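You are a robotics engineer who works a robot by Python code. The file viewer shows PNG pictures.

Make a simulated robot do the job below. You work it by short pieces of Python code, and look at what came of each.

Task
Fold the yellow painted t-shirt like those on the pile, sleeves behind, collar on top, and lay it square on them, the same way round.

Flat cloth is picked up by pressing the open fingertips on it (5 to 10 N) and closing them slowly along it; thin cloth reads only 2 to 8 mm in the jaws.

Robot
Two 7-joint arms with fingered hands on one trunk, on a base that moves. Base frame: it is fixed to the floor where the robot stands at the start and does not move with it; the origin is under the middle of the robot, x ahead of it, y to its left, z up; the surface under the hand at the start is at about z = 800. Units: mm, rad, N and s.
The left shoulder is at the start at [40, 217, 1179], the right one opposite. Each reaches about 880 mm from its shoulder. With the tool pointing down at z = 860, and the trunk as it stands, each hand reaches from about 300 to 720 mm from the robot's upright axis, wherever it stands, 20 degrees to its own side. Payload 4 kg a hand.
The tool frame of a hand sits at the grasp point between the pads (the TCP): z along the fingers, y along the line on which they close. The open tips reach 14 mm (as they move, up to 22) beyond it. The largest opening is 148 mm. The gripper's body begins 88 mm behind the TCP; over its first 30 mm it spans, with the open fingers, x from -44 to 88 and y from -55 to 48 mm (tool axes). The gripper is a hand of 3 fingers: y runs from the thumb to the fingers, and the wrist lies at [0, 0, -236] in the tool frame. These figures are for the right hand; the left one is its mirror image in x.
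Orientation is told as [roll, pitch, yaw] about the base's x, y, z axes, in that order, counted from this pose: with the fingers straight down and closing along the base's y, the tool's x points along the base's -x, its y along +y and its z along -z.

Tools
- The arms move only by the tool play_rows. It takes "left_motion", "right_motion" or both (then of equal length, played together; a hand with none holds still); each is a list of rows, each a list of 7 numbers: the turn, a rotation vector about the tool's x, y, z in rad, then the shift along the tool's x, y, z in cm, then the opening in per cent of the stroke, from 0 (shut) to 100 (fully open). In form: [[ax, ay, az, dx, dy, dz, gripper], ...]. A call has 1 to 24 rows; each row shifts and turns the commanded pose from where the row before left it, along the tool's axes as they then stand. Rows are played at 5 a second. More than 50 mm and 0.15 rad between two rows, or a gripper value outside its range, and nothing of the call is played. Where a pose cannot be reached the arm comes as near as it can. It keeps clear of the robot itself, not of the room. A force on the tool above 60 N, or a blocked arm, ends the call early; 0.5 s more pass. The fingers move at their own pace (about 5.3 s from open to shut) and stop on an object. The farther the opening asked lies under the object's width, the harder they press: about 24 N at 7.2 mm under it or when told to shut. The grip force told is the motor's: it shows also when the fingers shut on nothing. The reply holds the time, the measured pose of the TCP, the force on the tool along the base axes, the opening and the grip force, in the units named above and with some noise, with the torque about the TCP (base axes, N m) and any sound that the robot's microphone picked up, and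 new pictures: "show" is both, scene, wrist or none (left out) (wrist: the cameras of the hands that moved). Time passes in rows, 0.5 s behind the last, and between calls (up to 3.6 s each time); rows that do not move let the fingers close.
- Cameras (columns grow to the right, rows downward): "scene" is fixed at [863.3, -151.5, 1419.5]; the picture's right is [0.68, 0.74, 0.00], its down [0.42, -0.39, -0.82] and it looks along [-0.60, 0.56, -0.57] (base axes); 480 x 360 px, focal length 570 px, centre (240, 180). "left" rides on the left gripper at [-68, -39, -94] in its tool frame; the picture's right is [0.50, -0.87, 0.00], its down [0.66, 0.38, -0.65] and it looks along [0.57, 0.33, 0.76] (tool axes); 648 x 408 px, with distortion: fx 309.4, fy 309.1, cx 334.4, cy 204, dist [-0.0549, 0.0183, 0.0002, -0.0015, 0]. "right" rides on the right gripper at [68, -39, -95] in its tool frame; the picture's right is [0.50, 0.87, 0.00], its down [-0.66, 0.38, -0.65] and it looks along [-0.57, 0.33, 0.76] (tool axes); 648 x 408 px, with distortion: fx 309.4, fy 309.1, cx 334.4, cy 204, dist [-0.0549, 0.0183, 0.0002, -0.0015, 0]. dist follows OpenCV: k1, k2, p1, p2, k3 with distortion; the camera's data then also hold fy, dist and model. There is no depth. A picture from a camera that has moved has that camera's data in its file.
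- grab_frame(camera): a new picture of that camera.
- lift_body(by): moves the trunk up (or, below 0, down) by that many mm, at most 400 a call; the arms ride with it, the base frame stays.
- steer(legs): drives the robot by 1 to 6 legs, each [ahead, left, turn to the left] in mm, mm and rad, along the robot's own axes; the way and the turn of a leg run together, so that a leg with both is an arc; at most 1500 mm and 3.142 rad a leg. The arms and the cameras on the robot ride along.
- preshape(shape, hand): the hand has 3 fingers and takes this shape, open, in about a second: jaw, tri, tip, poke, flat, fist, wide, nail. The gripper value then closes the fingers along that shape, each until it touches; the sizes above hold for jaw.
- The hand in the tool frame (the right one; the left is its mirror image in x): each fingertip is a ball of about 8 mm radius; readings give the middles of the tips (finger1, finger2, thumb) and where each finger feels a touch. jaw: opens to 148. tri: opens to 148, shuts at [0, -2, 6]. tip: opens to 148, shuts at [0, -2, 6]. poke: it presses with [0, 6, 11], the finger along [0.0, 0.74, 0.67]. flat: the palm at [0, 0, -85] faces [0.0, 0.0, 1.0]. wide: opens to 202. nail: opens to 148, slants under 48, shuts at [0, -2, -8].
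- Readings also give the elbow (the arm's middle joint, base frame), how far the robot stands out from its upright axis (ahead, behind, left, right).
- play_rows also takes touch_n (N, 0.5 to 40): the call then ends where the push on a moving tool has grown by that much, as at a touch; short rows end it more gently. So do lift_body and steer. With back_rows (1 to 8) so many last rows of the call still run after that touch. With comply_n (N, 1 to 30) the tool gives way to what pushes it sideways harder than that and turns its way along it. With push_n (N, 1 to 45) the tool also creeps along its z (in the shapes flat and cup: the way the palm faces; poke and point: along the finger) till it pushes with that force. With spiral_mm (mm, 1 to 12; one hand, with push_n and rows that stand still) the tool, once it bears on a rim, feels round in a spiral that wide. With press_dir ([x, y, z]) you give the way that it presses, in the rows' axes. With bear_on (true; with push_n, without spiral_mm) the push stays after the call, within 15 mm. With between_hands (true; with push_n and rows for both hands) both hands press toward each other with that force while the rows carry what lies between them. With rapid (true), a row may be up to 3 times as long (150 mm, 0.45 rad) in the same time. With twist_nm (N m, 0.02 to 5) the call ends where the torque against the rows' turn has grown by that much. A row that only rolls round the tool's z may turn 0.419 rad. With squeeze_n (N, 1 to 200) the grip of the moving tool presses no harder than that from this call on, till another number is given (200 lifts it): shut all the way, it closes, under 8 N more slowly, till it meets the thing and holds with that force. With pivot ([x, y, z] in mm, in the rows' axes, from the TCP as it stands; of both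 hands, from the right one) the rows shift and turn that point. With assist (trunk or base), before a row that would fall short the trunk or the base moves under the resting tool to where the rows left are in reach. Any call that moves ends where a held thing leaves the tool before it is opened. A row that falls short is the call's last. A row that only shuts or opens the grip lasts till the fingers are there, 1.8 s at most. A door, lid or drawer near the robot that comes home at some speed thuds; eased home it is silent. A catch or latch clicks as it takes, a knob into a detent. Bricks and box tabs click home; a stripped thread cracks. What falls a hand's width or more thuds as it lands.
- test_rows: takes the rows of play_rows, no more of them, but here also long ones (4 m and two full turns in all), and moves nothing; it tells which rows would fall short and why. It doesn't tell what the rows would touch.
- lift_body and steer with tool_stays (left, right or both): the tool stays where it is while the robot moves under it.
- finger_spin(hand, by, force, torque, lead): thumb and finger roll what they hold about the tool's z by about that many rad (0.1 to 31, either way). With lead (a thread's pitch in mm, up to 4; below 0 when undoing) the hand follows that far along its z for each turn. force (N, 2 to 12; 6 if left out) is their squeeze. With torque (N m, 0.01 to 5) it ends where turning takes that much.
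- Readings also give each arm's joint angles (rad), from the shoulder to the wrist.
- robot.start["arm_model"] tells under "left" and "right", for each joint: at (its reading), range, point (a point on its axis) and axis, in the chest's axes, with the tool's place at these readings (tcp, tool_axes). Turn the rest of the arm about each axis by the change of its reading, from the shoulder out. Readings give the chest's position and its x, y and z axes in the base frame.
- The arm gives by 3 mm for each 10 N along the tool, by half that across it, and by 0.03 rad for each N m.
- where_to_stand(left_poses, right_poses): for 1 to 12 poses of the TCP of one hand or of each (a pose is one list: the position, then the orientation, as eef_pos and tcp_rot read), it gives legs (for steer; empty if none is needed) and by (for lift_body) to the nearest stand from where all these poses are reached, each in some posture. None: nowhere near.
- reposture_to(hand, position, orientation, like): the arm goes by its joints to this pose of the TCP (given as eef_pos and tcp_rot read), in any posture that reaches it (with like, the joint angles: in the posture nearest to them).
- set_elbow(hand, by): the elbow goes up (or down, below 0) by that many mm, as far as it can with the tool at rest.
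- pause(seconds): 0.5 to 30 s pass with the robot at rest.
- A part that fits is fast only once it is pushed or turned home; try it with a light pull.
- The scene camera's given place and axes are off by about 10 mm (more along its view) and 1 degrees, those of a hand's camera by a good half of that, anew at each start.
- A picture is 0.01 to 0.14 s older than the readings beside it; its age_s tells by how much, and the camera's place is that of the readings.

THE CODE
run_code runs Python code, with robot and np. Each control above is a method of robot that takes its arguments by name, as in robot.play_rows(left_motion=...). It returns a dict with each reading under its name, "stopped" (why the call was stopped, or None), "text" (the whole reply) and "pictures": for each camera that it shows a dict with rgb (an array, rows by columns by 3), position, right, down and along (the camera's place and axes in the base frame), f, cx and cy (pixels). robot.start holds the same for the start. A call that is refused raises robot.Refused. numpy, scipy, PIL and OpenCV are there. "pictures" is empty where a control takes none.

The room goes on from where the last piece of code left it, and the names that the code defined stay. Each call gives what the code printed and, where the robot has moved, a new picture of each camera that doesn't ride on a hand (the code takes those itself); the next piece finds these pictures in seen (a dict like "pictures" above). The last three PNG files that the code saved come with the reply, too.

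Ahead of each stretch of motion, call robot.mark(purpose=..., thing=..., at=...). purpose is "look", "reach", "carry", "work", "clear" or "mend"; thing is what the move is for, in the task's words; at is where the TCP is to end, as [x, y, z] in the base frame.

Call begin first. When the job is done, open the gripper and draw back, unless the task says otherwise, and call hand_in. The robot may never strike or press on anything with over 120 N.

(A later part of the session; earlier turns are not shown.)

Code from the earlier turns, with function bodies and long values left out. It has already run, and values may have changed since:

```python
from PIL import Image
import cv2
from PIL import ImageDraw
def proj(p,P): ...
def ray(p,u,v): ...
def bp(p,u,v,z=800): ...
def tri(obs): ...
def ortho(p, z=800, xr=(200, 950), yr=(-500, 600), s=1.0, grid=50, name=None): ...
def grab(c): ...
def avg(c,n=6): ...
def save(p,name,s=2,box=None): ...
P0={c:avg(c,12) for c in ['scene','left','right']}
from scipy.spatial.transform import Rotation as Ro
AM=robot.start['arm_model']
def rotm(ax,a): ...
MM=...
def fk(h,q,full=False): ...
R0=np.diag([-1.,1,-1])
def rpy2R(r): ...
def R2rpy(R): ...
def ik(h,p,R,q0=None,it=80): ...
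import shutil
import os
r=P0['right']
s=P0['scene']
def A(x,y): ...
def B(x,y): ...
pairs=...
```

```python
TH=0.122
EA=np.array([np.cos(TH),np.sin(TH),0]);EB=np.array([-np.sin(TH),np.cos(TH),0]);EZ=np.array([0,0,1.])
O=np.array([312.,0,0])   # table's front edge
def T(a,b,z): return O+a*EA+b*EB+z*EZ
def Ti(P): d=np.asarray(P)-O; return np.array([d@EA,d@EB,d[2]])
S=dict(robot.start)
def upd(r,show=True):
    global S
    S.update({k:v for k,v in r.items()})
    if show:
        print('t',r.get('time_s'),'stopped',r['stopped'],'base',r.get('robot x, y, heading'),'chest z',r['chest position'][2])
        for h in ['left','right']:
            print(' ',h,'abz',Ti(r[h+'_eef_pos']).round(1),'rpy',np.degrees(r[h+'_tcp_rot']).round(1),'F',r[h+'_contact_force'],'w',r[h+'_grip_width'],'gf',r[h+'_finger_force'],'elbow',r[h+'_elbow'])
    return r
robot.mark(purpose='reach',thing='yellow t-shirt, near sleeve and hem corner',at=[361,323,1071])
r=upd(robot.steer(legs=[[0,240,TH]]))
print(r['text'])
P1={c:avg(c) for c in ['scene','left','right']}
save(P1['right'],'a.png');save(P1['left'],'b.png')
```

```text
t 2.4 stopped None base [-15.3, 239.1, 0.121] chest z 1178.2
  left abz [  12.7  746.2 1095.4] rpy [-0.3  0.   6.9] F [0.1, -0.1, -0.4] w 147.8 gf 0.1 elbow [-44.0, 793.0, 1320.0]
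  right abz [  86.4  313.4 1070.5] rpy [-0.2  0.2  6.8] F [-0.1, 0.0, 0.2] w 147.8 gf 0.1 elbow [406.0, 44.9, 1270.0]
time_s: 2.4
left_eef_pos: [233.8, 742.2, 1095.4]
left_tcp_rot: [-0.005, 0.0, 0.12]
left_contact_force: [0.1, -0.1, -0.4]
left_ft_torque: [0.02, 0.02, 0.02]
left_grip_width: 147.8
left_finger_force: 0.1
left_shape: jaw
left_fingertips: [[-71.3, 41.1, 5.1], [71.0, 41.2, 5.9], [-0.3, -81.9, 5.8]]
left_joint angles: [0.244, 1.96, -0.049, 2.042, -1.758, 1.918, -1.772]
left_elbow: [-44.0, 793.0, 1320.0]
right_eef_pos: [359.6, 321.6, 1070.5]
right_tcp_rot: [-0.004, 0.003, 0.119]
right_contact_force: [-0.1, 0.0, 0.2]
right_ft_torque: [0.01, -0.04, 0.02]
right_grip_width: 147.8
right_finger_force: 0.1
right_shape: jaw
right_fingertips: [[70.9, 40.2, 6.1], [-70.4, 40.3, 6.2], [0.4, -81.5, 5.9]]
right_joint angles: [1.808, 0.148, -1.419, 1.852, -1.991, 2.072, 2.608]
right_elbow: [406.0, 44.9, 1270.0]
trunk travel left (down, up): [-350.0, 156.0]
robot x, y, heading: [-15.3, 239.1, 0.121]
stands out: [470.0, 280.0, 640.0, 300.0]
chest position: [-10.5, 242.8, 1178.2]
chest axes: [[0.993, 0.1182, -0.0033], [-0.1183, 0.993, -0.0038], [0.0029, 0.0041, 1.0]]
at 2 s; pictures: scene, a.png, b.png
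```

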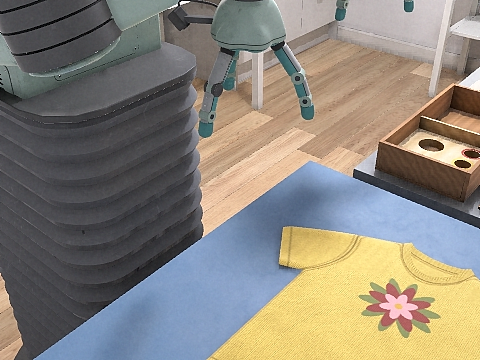

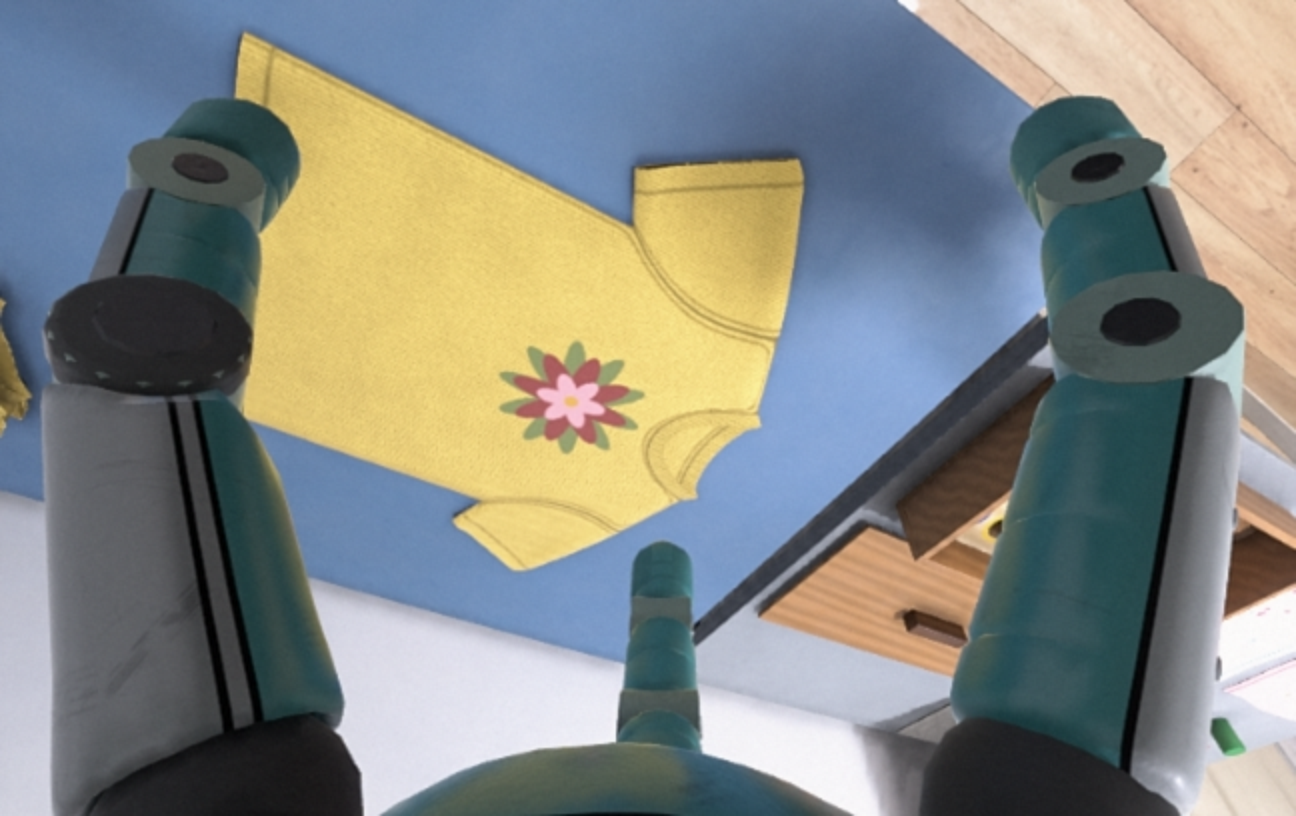

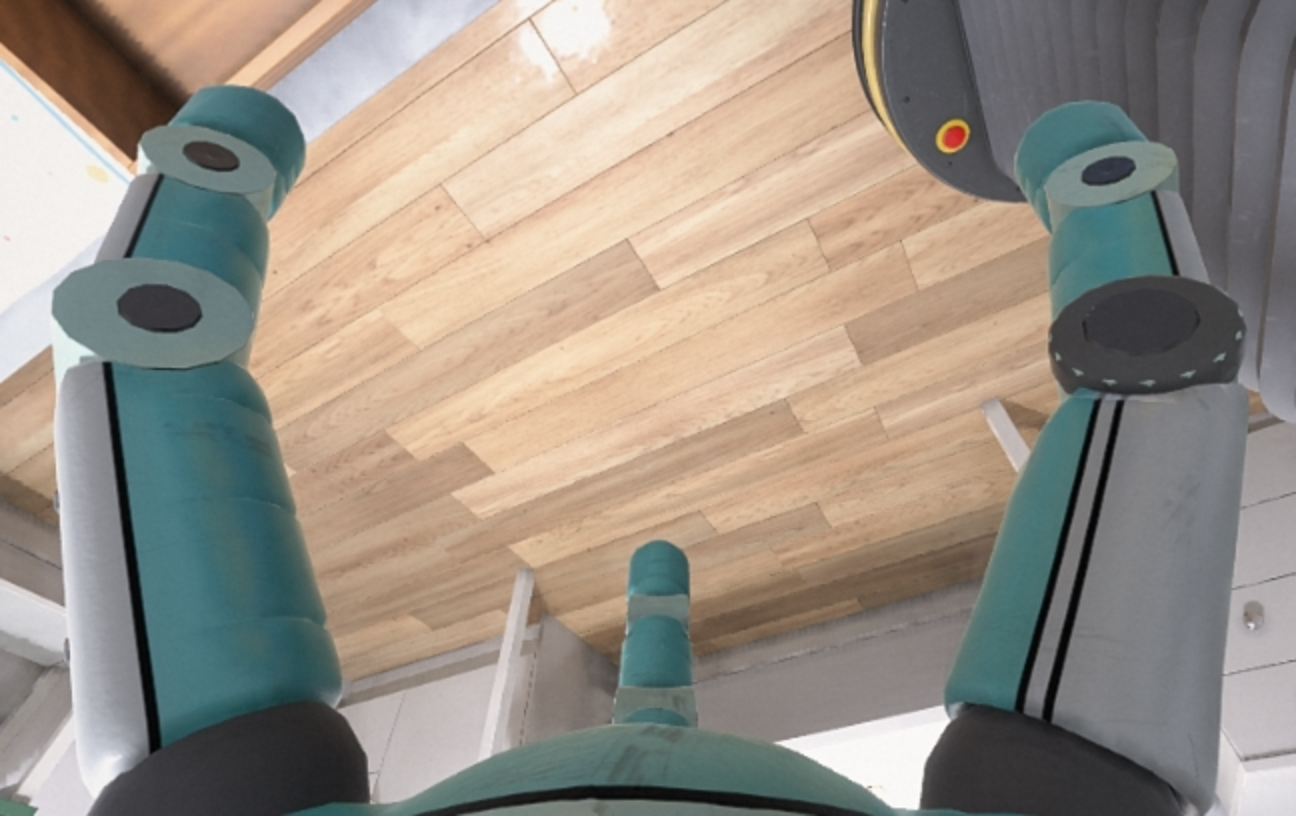

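```python
P1['right']=avg('right',12)
save(P1['right'],'a.png',10,(300,65,420,135))
def orthoT(p,z=800,ar=(-30,700),br=(-350,650),s=1.3,grid=50,name=None):
    As=np.arange(ar[1],ar[0],-1/s); Bs=np.arange(br[1],br[0],-1/s)
    Bb,Aa=np.meshgrid(Bs,As)
    P=O+Aa[...,None]*EA+Bb[...,None]*EB+z*EZ
    uv=np.nan_to_num(proj(p,P),nan=-10).astype(np.float32)
    im=cv2.remap(p['rgb'],uv[...,0]-0.5,uv[...,1]-0.5,cv2.INTER_CUBIC)
    I=Image.fromarray(im); D=ImageDraw.Draw(I,'RGBA')
    if grid:
        for x in range(int(np.ceil(ar[0]/grid))*grid,int(ar[1])+1,grid):
            r=(ar[1]-x)*s; D.line([(0,r),(I.width,r)],fill=(255,255,255,80)); D.text((2,r),str(x),fill=(255,0,0,255))
        for y in range(int(np.ceil(br[0]/grid))*grid,int(br[1])+1,grid):
            c=(br[1]-y)*s; D.line([(c,0),(c,I.height)],fill=(255,255,255,80)); D.text((c+1,2),str(y),fill=(255,0,0,255))
    if name: I.save(name)
    return I
r0=P0['right'];r1=P1['right']
def A(x,y): return (280+x/5,125+y/5)
def C(x,y): return (x/2,y/2)
prs={'flower':(A(836,641),C(571,401)),'armpit':(A(1068,327),C(633,228)),'cufflow':(A(1105,224),C(636,169)),'ctip_far':(A(1047,797),C(696,498)),'hem_near':(A(388,70),C(244,33)),'cufftop_far':(A(603,968),C(516,571)),'cufflow_far':(A(504,882),C(453,521)),'armpit_far':(A(570,836),C(478,498))}
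for k,(a,b) in prs.items():
    X,e=tri([(r0,*a),(r1,*b)]); print(k,Ti(X).round(),e)
orthoT(r1,z=800,ar=(-30,560),br=(50,650),s=2,name='b.png')
save(r1,'c.png',10,(100,5,220,75))
```

```text
flower [324. 362. 796.] [array([-0.1,  0.4]), array([ 0.2, -0.4])]
armpit [173. 337. 797.] [array([-0.3,  0.6]), array([ 0.4, -0.7])]
cufflow [140. 322. 796.] [array([-0.5,  0.8]), array([ 0.5, -1. ])]
ctip_far [371. 504. 798.] [array([-0.1,  0.4]), array([ 0.2, -0.4])]
hem_near [178. 107. 795.] [array([-0.3,  0.7]), array([ 0.4, -0.9])]
cufftop_far [562. 405. 796.] [array([-0. ,  0.1]), array([ 0.1, -0.2])]
cufflow_far [513. 325. 797.] [array([-0.1,  0.4]), array([ 0.2, -0.4])]
armpit_far [473. 336. 795.] [array([-0. ,  0.1]), array([ 0.1, -0.2])]
at 2 s; pictures: a.png, b.png, c.png
```

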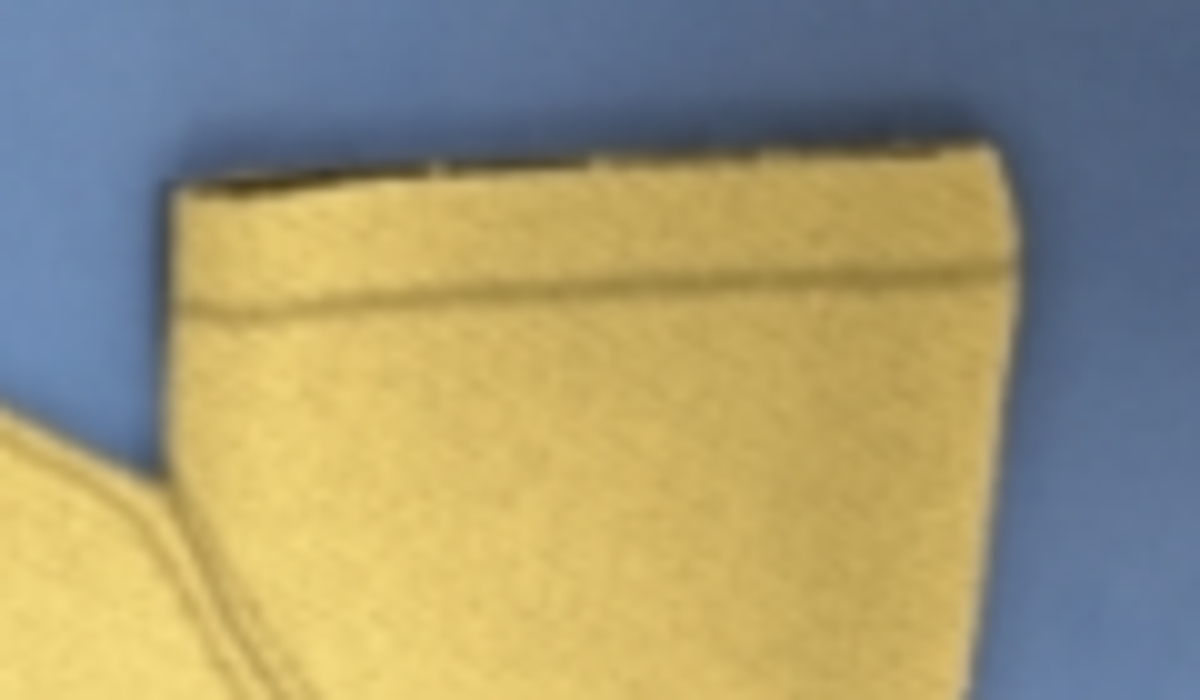

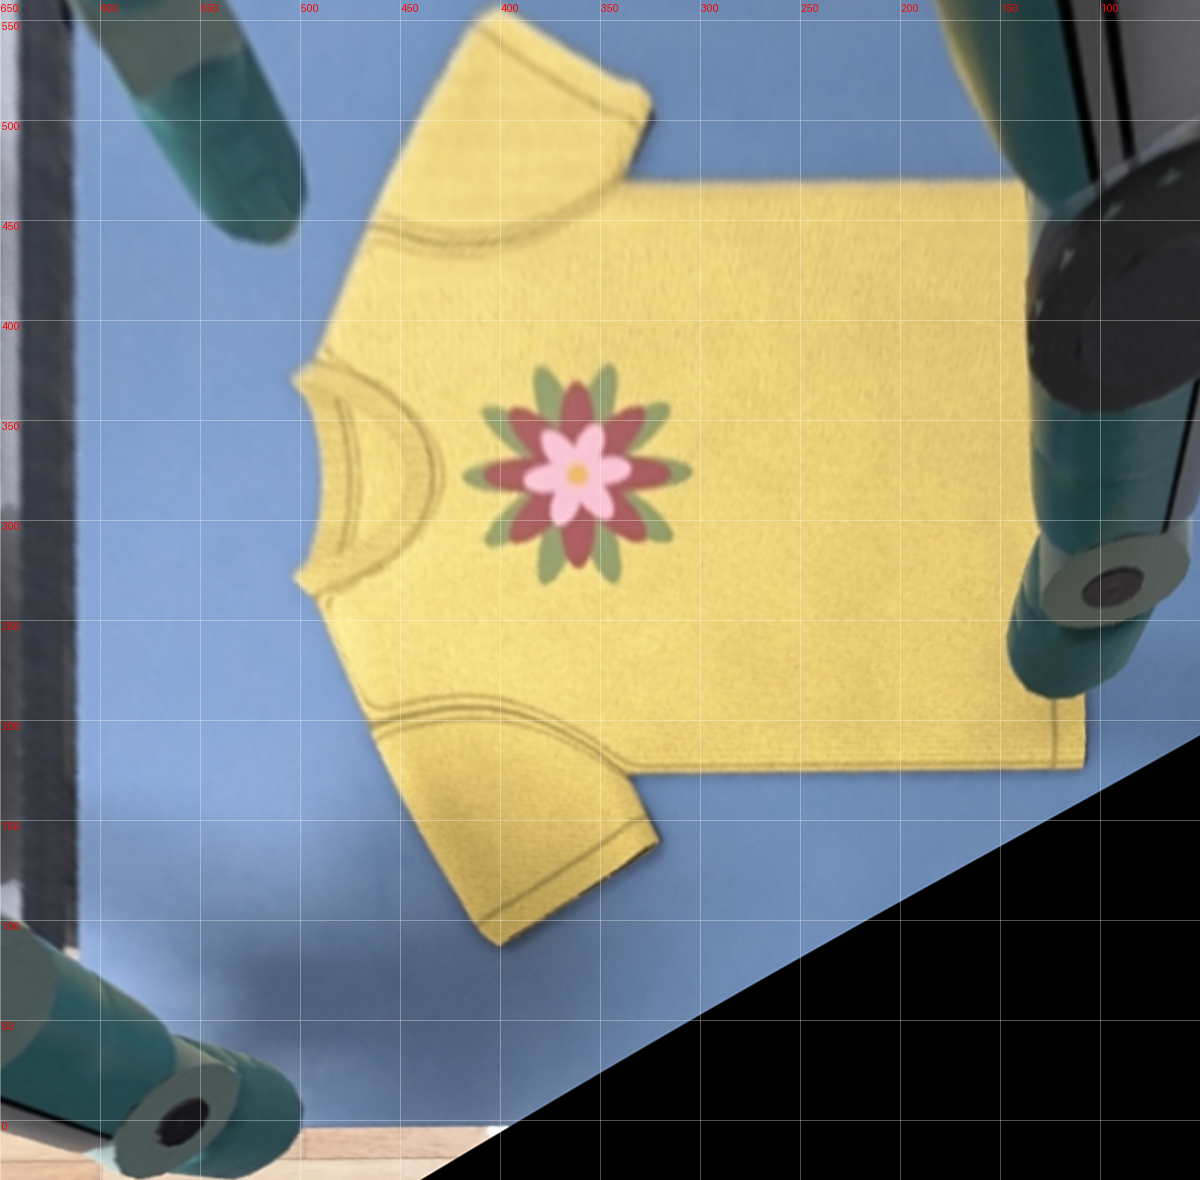

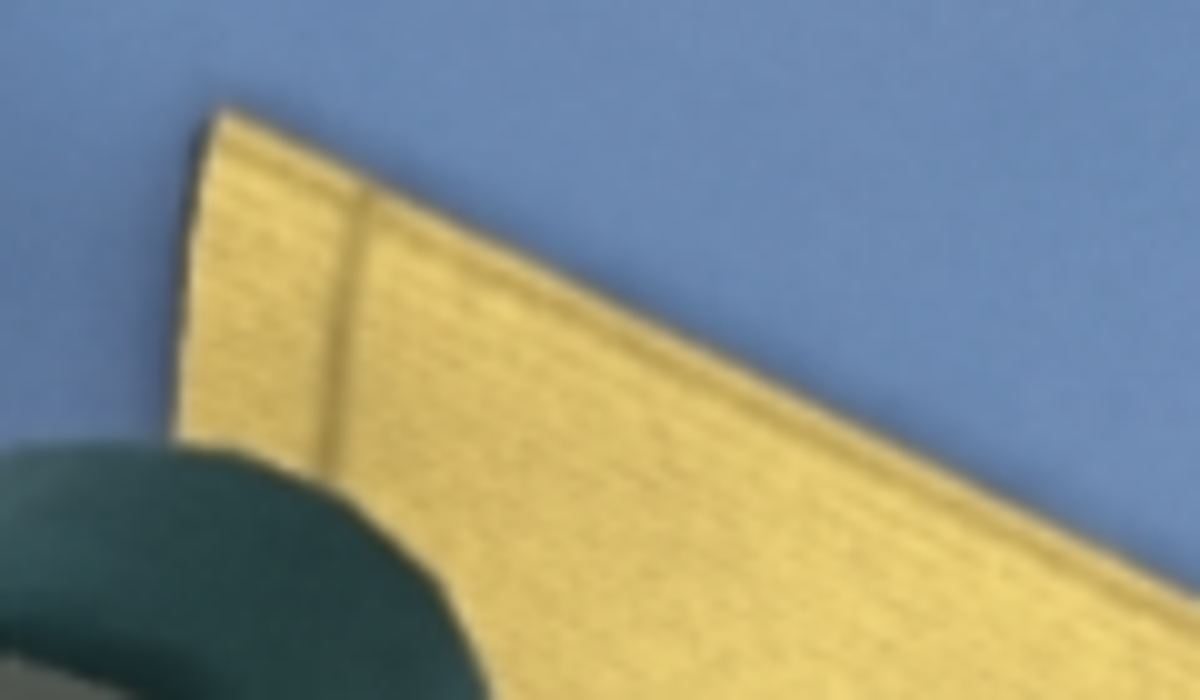

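```python
from scipy.spatial.transform import Slerp
from scipy.interpolate import PchipInterpolator
def ori(yaw=90,fwd=0,side=0):
    # yaw from the table's axes; fwd: fingers point toward +a; side: fingers point toward +b (degrees)
    return Ro.from_euler('z',TH).as_matrix()@Ro.from_rotvec(np.radians([side,-fwd,0])).as_matrix()@Ro.from_euler('z',np.radians(yaw)).as_matrix()@R0
def cur(h): return np.array(S[h+'_eef_pos'],float),rpy2R(S[h+'_tcp_rot'])
def rows_from(p,R,poses):
    out=[]
    for (p2,R2,g) in poses:
        out.append([*map(float,Ro.from_matrix(R.T@R2).as_rotvec()),*map(float,R.T@(p2-p)/10),float(g)]); p,R=p2,R2
    return out
def ease(n,k=0.6):
    t=np.arange(1,n+1)/n; return (1-k)*t+k*(3*t*t-2*t**3)
def path(h,way,n,g,ts=None,k=0.6,start=None):
    # way: list of (abz, R); smooth curve through them
    p,R=start or cur(h)
    P=np.array([p]+[T(*w[0]) for w in way]); Rs=[R]+[w[1] for w in way]
    if ts is None:
        d=np.r_[0,np.cumsum(np.linalg.norm(np.diff(P,axis=0),axis=1)+1e-3)]; ts=d/d[-1]
    f=PchipInterpolator(ts,P); sl=Slerp(ts,Ro.from_matrix(Rs)); u=np.clip(ease(n,k),0,1)
    gs=g if hasattr(g,'__len__') else [g]*n
    return rows_from(p,R,[(f(t),sl(t).as_matrix(),gg) for t,gg in zip(u,gs)])
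def chk(rows):
    a=np.array(rows); return len(a),round(np.linalg.norm(a[:,:3],axis=1).max(),3),round(np.linalg.norm(a[:,3:6],axis=1).max()*10,1)
G=28
L=path('left',[((60,570,1040),ori(45)),((112,392,875),ori(90))],18,G)
Rr=path('right',[((140,215,1000),ori(45)),((188,132,875),ori(90))],18,G)
print(chk(L),chk(Rr))
print(robot.test_rows(left_motion=L,right_motion=Rr)['text'])
def test(lw,rw):
    kw={}
    for h,w in (('left',lw),('right',rw)):
        if w: kw[h+'_motion']=rows_from(*cur(h),[(T(*x[0]),x[1],G) for x in w])
    print(robot.test_rows(**kw)['text'])
for f0,f1 in [(0,0),(0,30),(20,30)]:
    lw=[((112,392,875),ori(90)),((112,392,815),ori(90)),((70,392,1050),ori(90,f0/2)),((40,392,1270),ori(90,f0)),((230,392,1100),ori(90,(f0+f1)/2)),((430,392,940),ori(90,f1)),((270,392,830),ori(90,f1))]
    rw=[((188,132,875),ori(90)),((188,132,815),ori(90)),((100,132,980),ori(90,f0/2)),((40,132,1195),ori(90,f0)),((230,132,1025),ori(90,(f0+f1)/2)),((420,132,865),ori(90,f1)),((350,132,830),ori(90,f1))]
    print(f0,f1);test(lw,rw)
```

```text
(18, np.float64(0.128), np.float64(30.5)) (18, np.float64(0.122), np.float64(20.3))
left hand would fall short: row 15, 16, 17, 18 (row 15: joint 1, 2 at its end (1 is at the shoulder); short by 12.0 mm and 0.035 rad; another posture of the arm reaches the last pose; with assist the robot looks for a place from which the rows are in reach)
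left fingertips at the last pose, as now bent (base frame): [[326.0, 466.0, 871.0], [343.0, 325.0, 870.0], [456.0, 411.0, 871.0]]
right fingertips at the last pose, as now bent (base frame): [[449.0, 76.0, 870.0], [432.0, 217.0, 870.0], [563.0, 161.0, 870.0]]
0 0
left hand would fall short: row 1, 2, 3, 4, 5, 6, 7 (row 1: joint 1, 2 at its end (1 is at the shoulder); short by 60.0 mm and 0.209 rad; another posture of the arm reaches the last pose; with assist the robot looks for a place from which the rows are in reach)
right hand would fall short: row 6, 7 (row 6: the arm is stretched; short by 43.0 mm and 0.0 rad; another posture of the arm reaches the last pose; with assist the robot looks for a place from which the rows are in reach)
left fingertips at the last pose, as now bent (base frame): [[482.0, 485.0, 826.0], [500.0, 344.0, 826.0], [613.0, 430.0, 826.0]]
right fingertips at the last pose, as now bent (base frame): [[610.0, 96.0, 824.0], [593.0, 237.0, 825.0], [724.0, 181.0, 825.0]]
0 30
left hand would fall short: row 1, 2, 3, 4, 5, 6, 7 (row 1: joint 1, 2 at its end (1 is at the shoulder); short by 60.0 mm and 0.209 rad; the last pose is in reach with the trunk moved by 50.0 mm; with assist the robot looks for a place from which the rows are in reach)
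left fingertips at the last pose, as now bent (base frame): [[491.0, 486.0, 806.0], [508.0, 345.0, 806.0], [605.0, 429.0, 868.0]]
right fingertips at the last pose, as now bent (base frame): [[619.0, 97.0, 805.0], [601.0, 238.0, 805.0], [716.0, 180.0, 866.0]]
20 30
left hand would fall short: row 1, 2, 3, 5, 6, 7 (row 1: joint 1, 2 at its end (1 is at the shoulder); short by 60.0 mm and 0.209 rad; the last pose is in reach with the trunk moved by 50.0 mm; with assist the robot looks for a place from which the rows are in reach)
left fingertips at the last pose, as now bent (base frame): [[491.0, 486.0, 806.0], [508.0, 345.0, 806.0], [605.0, 429.0, 868.0]]
right fingertips at the last pose, as now bent (base frame): [[618.0, 97.0, 805.0], [601.0, 238.0, 805.0], [716.0, 180.0, 867.0]]
at 2 s; pictures: scene
```

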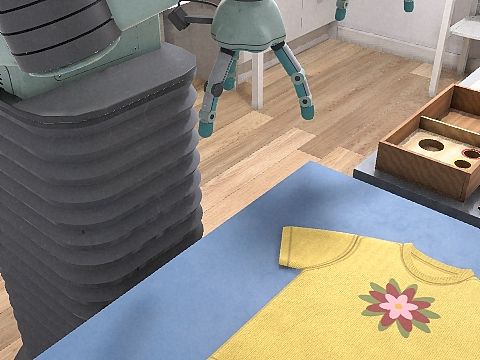

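```python
def chest(): return np.array(S['chest position']),np.array(S['chest axes']).T
def tochest(p,R,ch=None):
    c,Rc=ch or chest(); return Rc.T@(p-c),Rc.T@R
def fkb(h,q,ch=None):
    c,Rc=ch or chest(); p,R,pts,axs=fk(h,q,True); return c+Rc@p,Rc@R,c+pts@Rc.T
print(fkb('left',S['left_joint angles'])[0],S['left_eef_pos'])
rng=np.random.default_rng(0)
def sols(h,abz,R,n=60,ch=None):
    p,Rr=tochest(T(*abz),R,ch); out=[]
    for i in range(n):
        q0=np.array([1.0,0.8,-0.9,1.7,-1.7,1.8,0])+rng.normal(size=7)*[.8,.5,.7,.3,.5,.3,1]
        q,e=ik(h,p,Rr,np.clip(q0,MM[h]['rng'][:,0]+.05,MM[h]['rng'][:,1]-.05))
        if e<1: out.append(q)
    return out
so=sols('left',(105,392,930),ori(90))
so.sort(key=lambda q:fkb('left',q)[2][3][2])
q0=np.array(S['left_joint angles'])
for q in so[::3]:
    pts=fkb('left',q)[2]
    tr=np.array([Ti(fkb('left',q0+(q-q0)*t)[0]) for t in (.25,.5,.75)])
    print(q.round(2),'elbow',Ti(pts[3]).round(),tr.round().tolist())
```

```text
[ 230.250043    739.53540565 1097.96094201] [233.8, 742.2, 1095.4]
[ 1.17  0.51 -1.09  2.13 -2.82  2.61  0.43] elbow [  58.  646. 1060.] [[13.0, 722.0, 999.0], [48.0, 635.0, 930.0], [87.0, 516.0, 910.0]]
[ 1.18  0.51 -1.11  2.13 -2.78  2.58  0.46] elbow [  58.  648. 1064.] [[14.0, 721.0, 999.0], [49.0, 633.0, 931.0], [87.0, 514.0, 911.0]]
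[ 1.22  0.53 -1.16  2.13 -2.69  2.48  0.55] elbow [  60.  653. 1075.] [[15.0, 718.0, 999.0], [50.0, 628.0, 932.0], [87.0, 509.0, 913.0]]
[ 1.23  0.53 -1.18  2.13 -2.67  2.45  0.57] elbow [  60.  654. 1079.] [[15.0, 717.0, 999.0], [51.0, 627.0, 932.0], [87.0, 508.0, 913.0]]
[ 1.25  0.54 -1.21  2.13 -2.62  2.4   0.61] elbow [  62.  656. 1086.] [[16.0, 716.0, 1000.0], [52.0, 624.0, 933.0], [88.0, 505.0, 914.0]]
[ 1.27  0.54 -1.23  2.13 -2.59  2.36  0.64] elbow [  62.  658. 1091.] [[17.0, 715.0, 1000.0], [52.0, 622.0, 934.0], [88.0, 503.0, 915.0]]
[ 1.28  0.55 -1.24  2.13 -2.57  2.34  0.66] elbow [  63.  659. 1094.] [[17.0, 714.0, 1000.0], [53.0, 621.0, 934.0], [88.0, 502.0, 915.0]]
[ 1.31  0.56 -1.29  2.13 -2.51  2.28  0.7 ] elbow [  64.  661. 1103.] [[18.0, 713.0, 1000.0], [54.0, 618.0, 935.0], [88.0, 499.0, 917.0]]
[ 1.34  0.56 -1.33  2.13 -2.46  2.22  0.74] elbow [  64.  663. 1112.] [[19.0, 711.0, 1000.0], [56.0, 615.0, 935.0], [89.0, 496.0, 918.0]]
[ 1.35  0.56 -1.34  2.13 -2.45  2.2   0.75] elbow [  65.  664. 1115.] [[19.0, 711.0, 1000.0], [56.0, 614.0, 936.0], [89.0, 495.0, 918.0]]
[ 1.39  0.57 -1.38  2.13 -2.4   2.14  0.8 ] elbow [  66.  666. 1125.] [[20.0, 709.0, 1000.0], [58.0, 610.0, 936.0], [90.0, 491.0, 920.0]]
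[ 1.42  0.58 -1.43  2.13 -2.35  2.09  0.83] elbow [  66.  667. 1135.] [[21.0, 708.0, 1000.0], [59.0, 607.0, 937.0], [91.0, 487.0, 921.0]]
[ 1.46  0.58 -1.48  2.13 -2.31  2.02  0.87] elbow [  67.  668. 1146.] [[22.0, 706.0, 999.0], [61.0, 603.0, 938.0], [91.0, 483.0, 922.0]]
[ 1.51  0.58 -1.54  2.13 -2.25  1.94  0.91] elbow [  68.  669. 1161.] [[23.0, 704.0, 999.0], [64.0, 597.0, 939.0], [92.0, 477.0, 924.0]]
[ 1.52  0.58 -1.56  2.13 -2.23  1.93  0.92] elbow [  68.  669. 1164.] [[24.0, 704.0, 999.0], [64.0, 596.0, 939.0], [93.0, 475.0, 924.0]]
[ 1.6   0.58 -1.65  2.13 -2.16  1.82  0.98] elbow [  69.  668. 1184.] [[26.0, 700.0, 998.0], [68.0, 588.0, 940.0], [94.0, 466.0, 926.0]]
[ 1.71  0.57 -1.79  2.13 -2.05  1.66  1.05] elbow [  69.  664. 1216.] [[30.0, 695.0, 996.0], [74.0, 573.0, 941.0], [96.0, 451.0, 930.0]]
[ 1.85  0.53 -1.97  2.13 -1.92  1.46  1.12] elbow [  67.  653. 1257.] [[36.0, 687.0, 993.0], [82.0, 552.0, 943.0], [96.0, 428.0, 933.0]]
[ 1.9   0.5  -2.05  2.13 -1.86  1.37  1.15] elbow [  66.  646. 1274.] [[38.0, 682.0, 992.0], [85.0, 541.0, 944.0], [96.0, 417.0, 935.0]]
at 2 s; pictures: none, as the robot has not moved
```

```python
robot.mark(purpose='reach',thing='yellow t-shirt, near hem corner',at=T(186,132,875).round().tolist())
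Rr=path('right',[((140,215,1000),ori(45)),((186,132,875),ori(90))],18,G)
r=upd(robot.play_rows(right_motion=Rr))
print(r['right_fingertips'],r['right_joint angles'])
q,e=ik('left',*tochest(T(95,410,1030),ori(90)),q0=[1.55,0.58,-1.55,2.13,-2.23,1.93,0.92])
print(q.round(2),e,[Ti(fkb('left',q0+(q-q0)*t)[0]).round().tolist() for t in (.25,.5,.75)])
robot.mark(purpose='reach',thing='yellow t-shirt, near sleeve',at=T(112,392,875).round().tolist())
r=upd(robot.reposture_to(hand='left',position=T(95,410,1030).tolist(),orientation=R2rpy(ori(90)).tolist(),like=q.tolist()))
print(r['left_joint angles'])
P2={c:avg(c) for c in ['scene','left','right']}
save(P2['right'],'a.png');save(P2['left'],'b.png')
```

```text
t 6.9 stopped None base [-15.2, 239.0, 0.121] chest z 1178.2
  left abz [  12.9  744.2 1096.2] rpy [-0.2  0.   6.9] F [0.1, -0.2, -0.2] w 147.8 gf 0.1 elbow [-44.0, 793.0, 1319.0]
  right abz [185.4 130.2 874.3] rpy [ 0.  -0.1 96.8] F [-0.7, -0.3, 0.4] w 40.3 gf 0.0 elbow [392.0, -107.0, 1183.0]
[[25.4, 13.8, 5.1], [-23.9, 14.6, 6.0], [-0.7, -27.8, 5.7]] [1.609, 0.574, -1.847, 1.822, -2.066, 1.562, 0.787]
[ 1.73  0.64 -1.46  2.15 -2.05  2.06  0.83] 0.20115561743580063 [[22.0, 694.0, 1026.0], [62.0, 590.0, 994.0], [88.0, 481.0, 1005.0]]
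t 11.4 stopped None base [-15.2, 239.0, 0.121] chest z 1178.6
  left abz [  94.7  410.  1030. ] rpy [ 0.1  0.  96.9] F [0.3, -0.1, -0.3] w 147.8 gf 0.1 elbow [282.0, 686.0, 1232.0]
  right abz [184.7 129.1 875.4] rpy [ 0.  -0.2 96.8] F [-0.2, 0.2, 0.9] w 40.3 gf 0.0 elbow [392.0, -108.0, 1185.0]
[1.728, 0.639, -1.449, 2.162, -2.046, 2.066, 0.848]
at 11 s; pictures: scene, a.png, b.png
```

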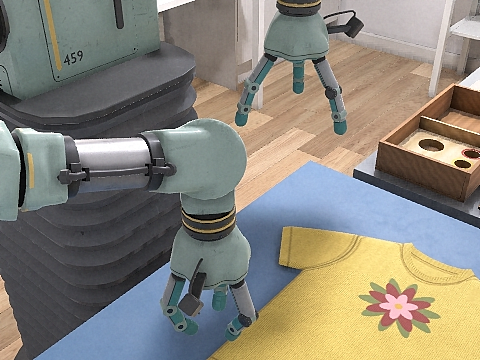

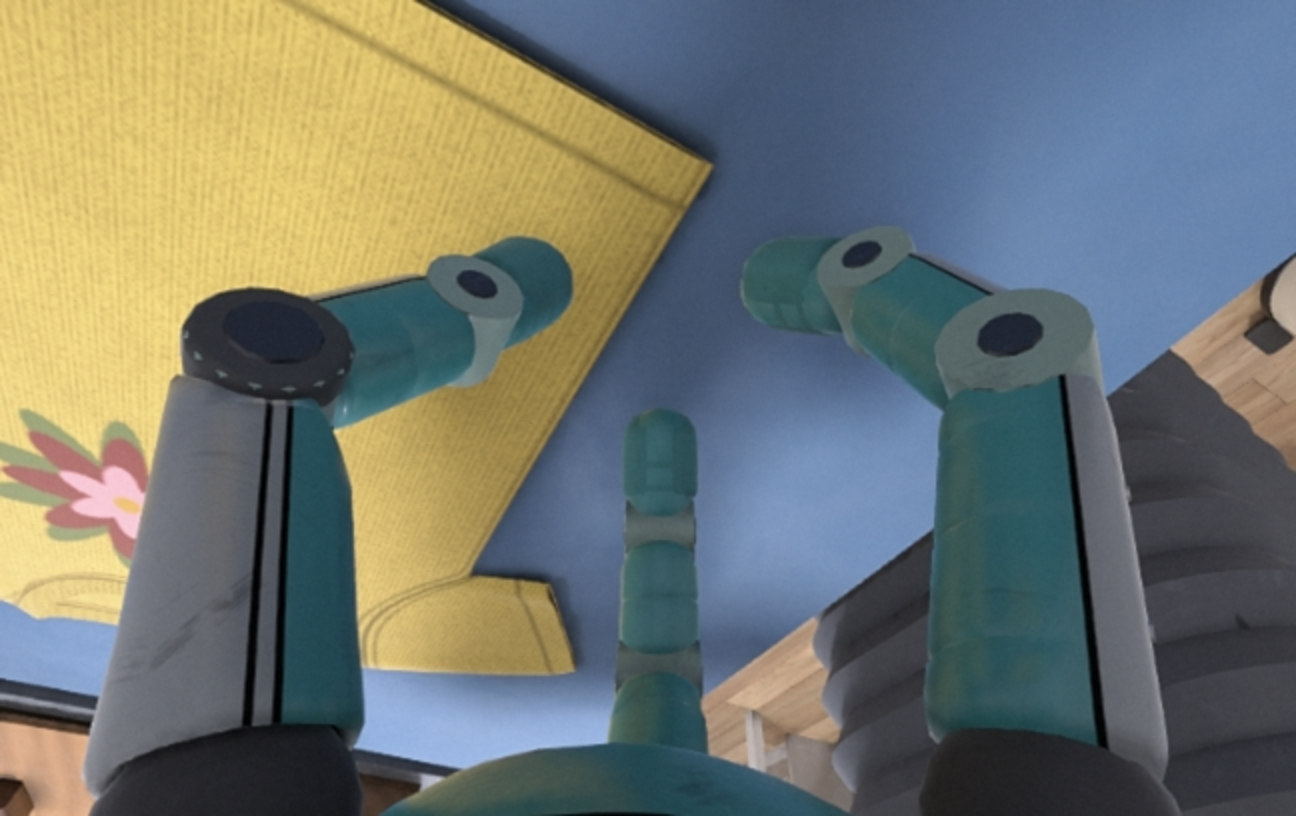

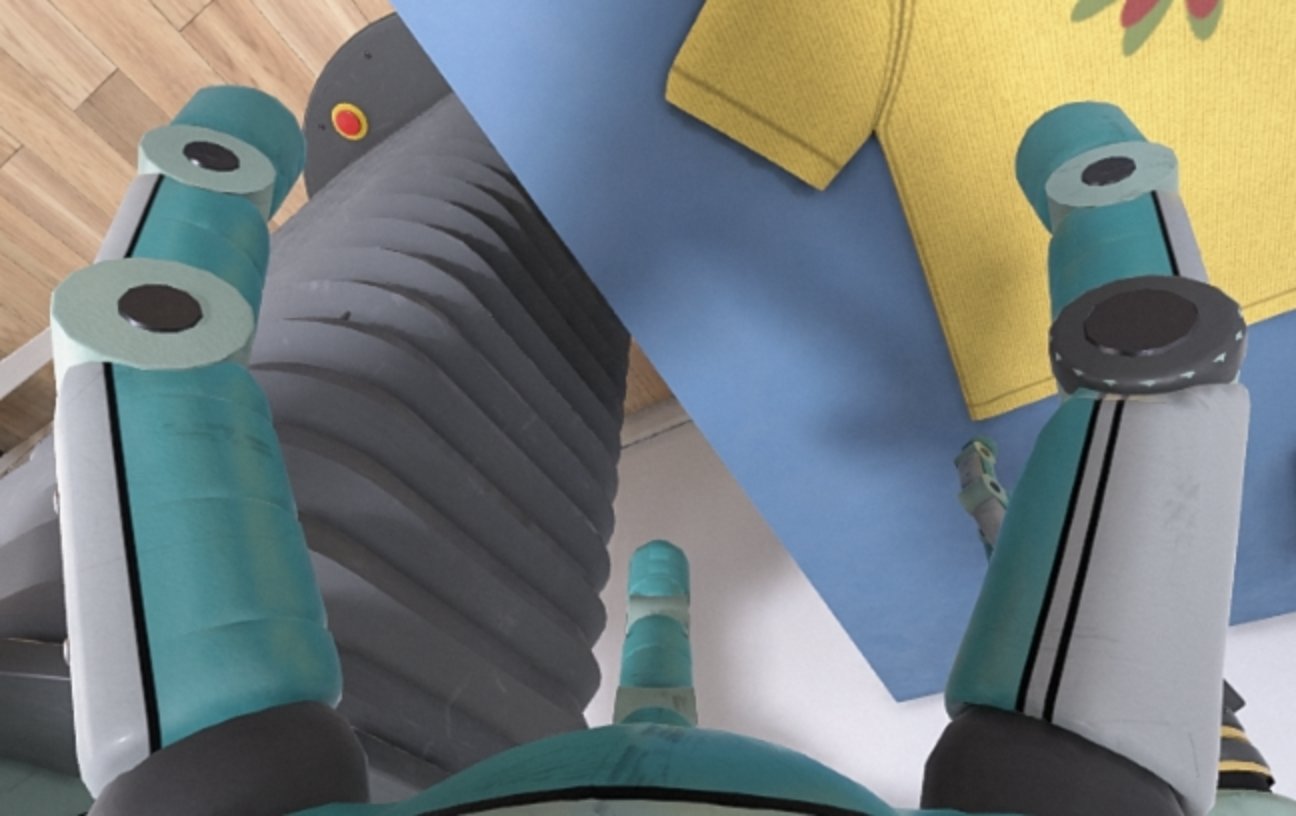

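```python
r2=P2['right'];l2=P2['left']
for k,obs in {'hem_near':[(r0,*A(388,70)),(r1,*C(244,33)),(r2,*C(713,165))],'hem_L':[(r2,*C(713,165)),(l2,*C(975,420))],'armpit':[(r1,*C(633,228)),(r2,*C(470,574)),(l2,*C(876,131))],'cufflow':[(r1,*C(636,169)),(r2,*C(551,582)),(l2,*C(822,190))],'cufftop':[(r1,*C(799,159)),(r2,*C(575,672)),(l2,*C(667,98))]}.items():
    X,e=tri(obs); print(k,Ti(X).round(1),e,[Ti(bp(*o,802)).round().tolist() for o in obs])
print('table corner',Ti(bp(l2,*C(897,701))).round(),Ti(bp(l2,*C(392,0))).round())
for f0,f1 in [(0,20),(0,30),(20,30)]:
    lw=[((112,392,875),ori(90)),((112,392,815),ori(90)),((70,392,1050),ori(90,f0/2)),((40,392,1270),ori(90,f0)),((230,392,1100),ori(90,(f0+f1)/2)),((430,392,940),ori(90,f1)),((270,392,830),ori(90,f1))]
    rw=[((188,132,875),ori(90)),((188,132,815),ori(90)),((100,132,980),ori(90,f0/2)),((40,132,1195),ori(90,f0)),((230,132,1025),ori(90,(f0+f1)/2)),((420,132,865),ori(90,f1)),((350,132,830),ori(90,f1))]
    print(f0,f1);test(lw,rw)
```

```text
hem_near [179.9 107.2 792.3] [array([-0.5,  1.2]), array([2. , 0.9]), array([ 4., -1.])] [[173.0, 104.0, 802.0], [176.0, 110.0, 802.0], [184.0, 106.0, 802.0]]
hem_L [180.2 108.4 792.8] [array([2.6, 0.9]), array([ 0.9, -0.6])] [[184.0, 106.0, 802.0], [178.0, 118.0, 802.0]]
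armpit [177.9 339.2 792.5] [array([0.2, 1.3]), array([ 1. , -0.7]), array([-0.3,  0.6])] [[172.0, 337.0, 802.0], [181.0, 326.0, 802.0], [177.0, 344.0, 802.0]]
cufflow [141.8 323.3 793.9] [array([0.9, 0.6]), array([-0.2, -0.9]), array([-0. ,  1.2])] [[139.0, 321.0, 802.0], [145.0, 313.0, 802.0], [142.0, 328.0, 802.0]]
cufftop [ 90.6 405.6 793.2] [array([0.3, 2.9]), array([ 0.9, -1.5]), array([-1.,  2.])] [[86.0, 400.0, 802.0], [97.0, 392.0, 802.0], [94.0, 409.0, 802.0]]
table corner [  -1. -310.  800.] [  8. 506. 800.]
0 20
every row is in reach
left fingertips at the last pose, as now bent (base frame): [[488.0, 488.0, 811.0], [506.0, 347.0, 811.0], [611.0, 432.0, 853.0]]
right fingertips at the last pose, as now bent (base frame): [[635.0, 149.0, 820.0], [629.0, 197.0, 820.0], [671.0, 178.0, 834.0]]
0 30
every row is in reach
left fingertips at the last pose, as now bent (base frame): [[492.0, 489.0, 805.0], [510.0, 348.0, 805.0], [606.0, 431.0, 866.0]]
right fingertips at the last pose, as now bent (base frame): [[637.0, 149.0, 818.0], [631.0, 197.0, 818.0], [670.0, 178.0, 839.0]]
20 30
every row is in reach
left fingertips at the last pose, as now bent (base frame): [[492.0, 489.0, 805.0], [509.0, 348.0, 805.0], [606.0, 431.0, 866.0]]
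right fingertips at the last pose, as now bent (base frame): [[637.0, 149.0, 818.0], [631.0, 197.0, 818.0], [670.0, 178.0, 839.0]]
at 11 s; pictures: scene
```

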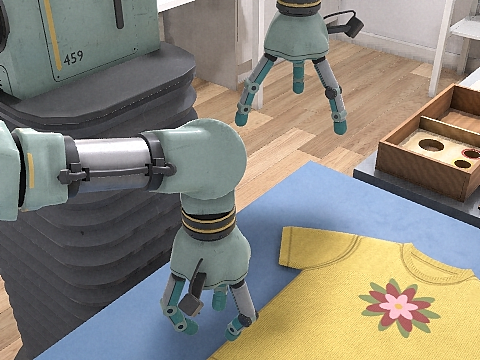

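```python
robot.mark(purpose='reach',thing='yellow t-shirt, near sleeve and hem corner',at=T(122,392,807).round().tolist())
n=17
L=path('left',[((120,393,880),ori(90)),((122,392,818),ori(90))],n,G)
Rr=path('right',[((192,132,818),ori(90))],n,G)
r=upd(robot.play_rows(left_motion=L,right_motion=Rr))
still=lambda g,n:[[0,0,0,0,0,0,g]]*n
r=upd(robot.play_rows(left_motion=still(G,7),right_motion=still(G,7),push_n=7))
print(r['text'])
P3={c:avg(c,4) for c in ['left','right']}
save(P3['right'],'a.png');save(P3['left'],'b.png')
```

```text
t 15.2 stopped None base [-15.2, 239.0, 0.121] chest z 1178.6
  left abz [122.1 391.9 818. ] rpy [ 0.1  0.  96.9] F [0.1, 0.0, 0.0] w 41.4 gf 0.0 elbow [291.0, 665.0, 1097.0]
  right abz [191.7 131.9 818.3] rpy [ 0.1 -0.2 97.2] F [-0.2, 0.2, 0.3] w 40.3 gf 0.0 elbow [395.0, -97.0, 1148.0]
t 17.2 stopped None base [-15.2, 239.0, 0.121] chest z 1178.7
  left abz [122.5 391.8 815.8] rpy [-0.1 -0.1 97. ] F [-0.3, 0.3, 7.8] w 42.6 gf 0.0 elbow [291.0, 664.0, 1095.0]
  right abz [193.  132.1 815.8] rpy [-0.3 -0.3 97.2] F [-1.0, -1.7, 7.4] w 41.9 gf 0.0 elbow [395.0, -96.0, 1145.0]
time_s: 17.2
left_eef_pos: [385.9, 403.8, 815.8]
left_tcp_rot: [-0.002, -0.002, 1.693]
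left_contact_force: [-0.3, 0.3, 7.8]
left_mean force: [-0.14, 0.18, 6.16]
left_ft_torque: [0.08, -0.03, 0.0]
left_grip_width: 42.6
left_finger_force: 0.0
left_shape: jaw
left_fingertips: [[-25.2, 14.0, 6.3], [24.7, 13.5, 5.9], [0.0, -29.2, 6.0]]
left_joint angles: [1.318, 0.565, -1.669, 1.997, -2.407, 1.747, 0.925]
left_elbow: [291.0, 664.0, 1095.0]
right_eef_pos: [487.5, 154.6, 815.8]
right_tcp_rot: [-0.005, -0.005, 1.697]
right_contact_force: [-1.0, -1.7, 7.4]
right_mean force: [-0.42, -0.83, 6.09]
right_ft_torque: [0.09, -0.1, 0.01]
right_grip_width: 41.9
right_finger_force: 0.0
right_shape: jaw
right_fingertips: [[25.4, 13.8, 5.1], [-23.9, 14.6, 6.0], [-0.7, -27.8, 5.7]]
right_joint angles: [1.494, 0.539, -1.869, 1.733, -2.128, 1.473, 0.794]
right_elbow: [395.0, -96.0, 1145.0]
left joints allow a turn about the tool's z of: [4.363, -2.443]
right joints allow a turn about the tool's z of: [2.618, -3.84]
trunk travel left (down, up): [-350.0, 156.0]
robot x, y, heading: [-15.2, 239.0, 0.121]
stands out: [560.0, 280.0, 450.0, 450.0]
chest position: [-9.9, 238.1, 1178.7]
chest axes: [[0.993, 0.1179, -0.0032], [-0.1179, 0.993, 0.0002], [0.0032, 0.0002, 1.0]]
at 17 s; pictures: scene, a.png, b.png
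```

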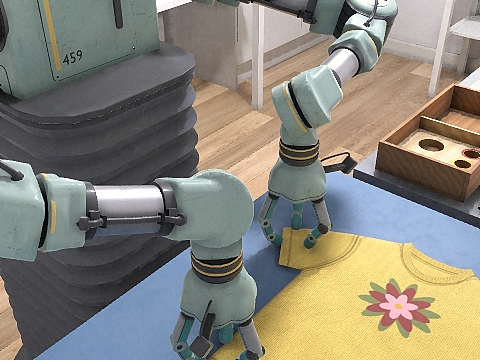

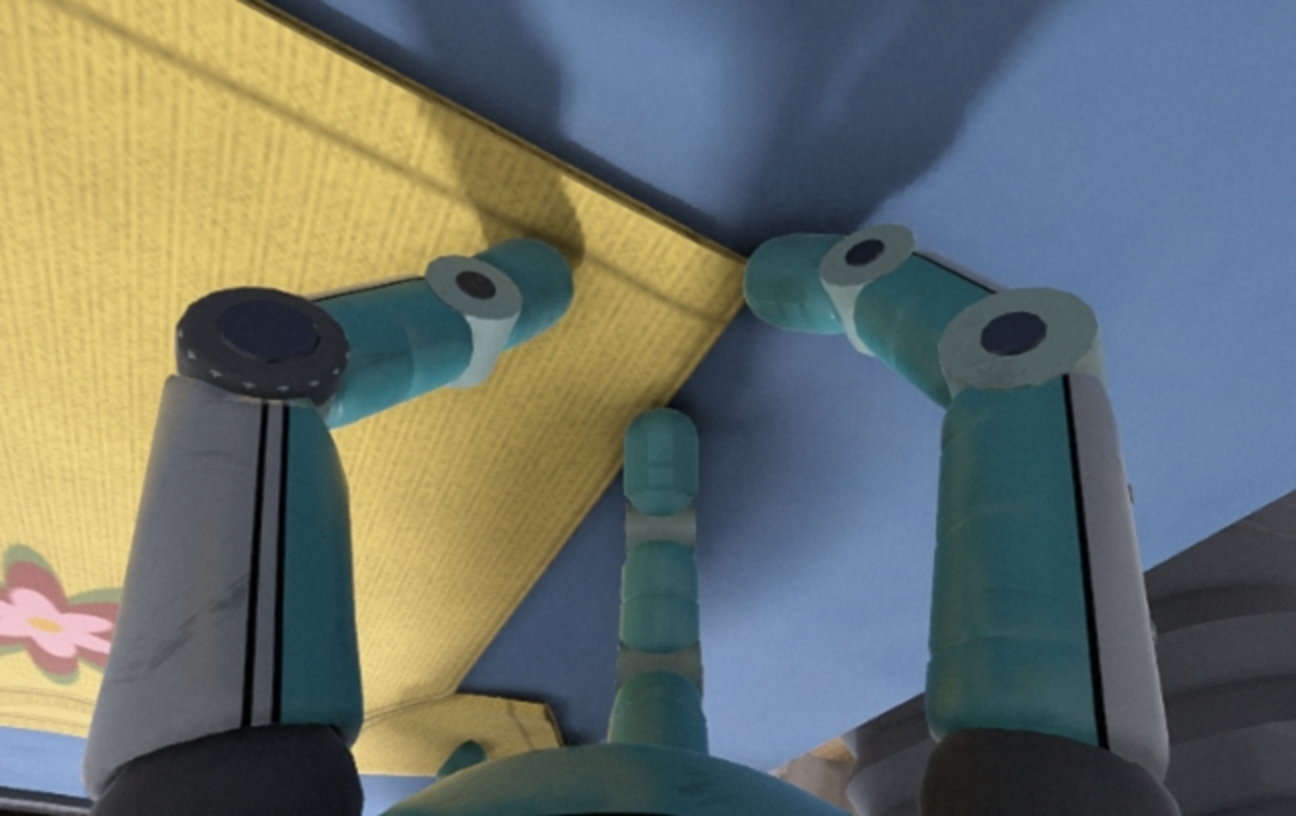

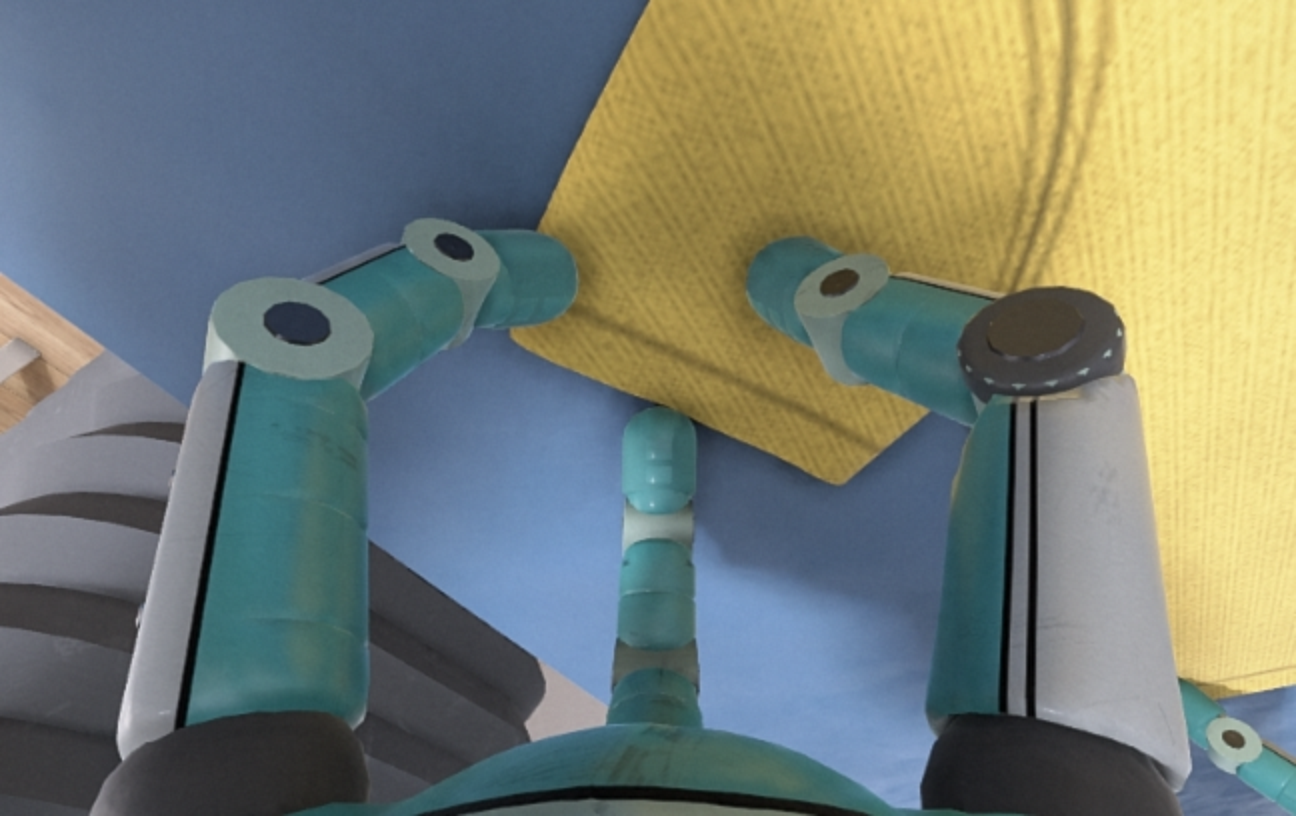

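```python
robot.mark(purpose='work',thing='yellow t-shirt, pinch near sleeve and hem corner',at=T(122,392,816).round().tolist())
cl=[[0,0,0,0,0,0,float(g)] for g in np.r_[np.linspace(G,0,11)[1:],0,0]]
r=upd(robot.play_rows(left_motion=cl,right_motion=cl,push_n=7))
print(r['text'])
P3={c:avg(c,4) for c in ['left','right']}
save(P3['right'],'a.png');save(P3['left'],'b.png')
```

```text
t 21.8 stopped None base [-15.2, 239.0, 0.121] chest z 1178.7
  left abz [123.4 392.  812.8] rpy [-0.2  0.1 97. ] F [1.3, 0.5, 6.8] w 16.9 gf 24.5 elbow [290.0, 664.0, 1093.0]
  right abz [193.4 132.2 812.7] rpy [-0.3 -0.3 97.2] F [0.9, 0.7, 6.4] w 16.9 gf 23.8 elbow [395.0, -96.0, 1143.0]
time_s: 21.8
left_eef_pos: [386.8, 404.1, 812.8]
left_tcp_rot: [-0.003, 0.002, 1.693]
left_contact_force: [1.3, 0.5, 6.8]
left_mean force: [0.47, 0.21, 6.62]
left_ft_torque: [-0.04, -0.06, 0.02]
left_grip_width: 16.9
left_finger_force: 24.5
left_shape: jaw
left_fingertips: [[-7.2, 3.3, 2.1], [9.3, 4.9, 2.7], [0.4, -9.9, 2.0]]
left_joint angles: [1.311, 0.567, -1.669, 1.993, -2.412, 1.74, 0.925]
left_elbow: [290.0, 664.0, 1093.0]
right_eef_pos: [487.9, 154.8, 812.7]
right_tcp_rot: [-0.005, -0.005, 1.697]
right_contact_force: [0.9, 0.7, 6.4]
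right_mean force: [0.39, 0.2, 6.29]
right_ft_torque: [-0.01, -0.12, -0.01]
right_grip_width: 16.9
right_finger_force: 23.8
right_shape: jaw
right_fingertips: [[8.7, 4.8, 2.4], [-6.4, 3.9, 2.4], [0.1, -10.8, 1.7]]
right_joint angles: [1.489, 0.539, -1.871, 1.731, -2.133, 1.47, 0.796]
right_elbow: [395.0, -96.0, 1143.0]
left joints allow a turn about the tool's z of: [4.363, -2.443]
right joints allow a turn about the tool's z of: [2.618, -3.84]
trunk travel left (down, up): [-350.0, 156.0]
robot x, y, heading: [-15.2, 239.0, 0.121]
stands out: [550.0, 280.0, 450.0, 450.0]
chest position: [-9.2, 238.5, 1178.7]
chest axes: [[0.993, 0.1179, -0.0039], [-0.1179, 0.993, -0.0001], [0.0038, 0.0006, 1.0]]
at 22 s; pictures: scene, a.png, b.png
```

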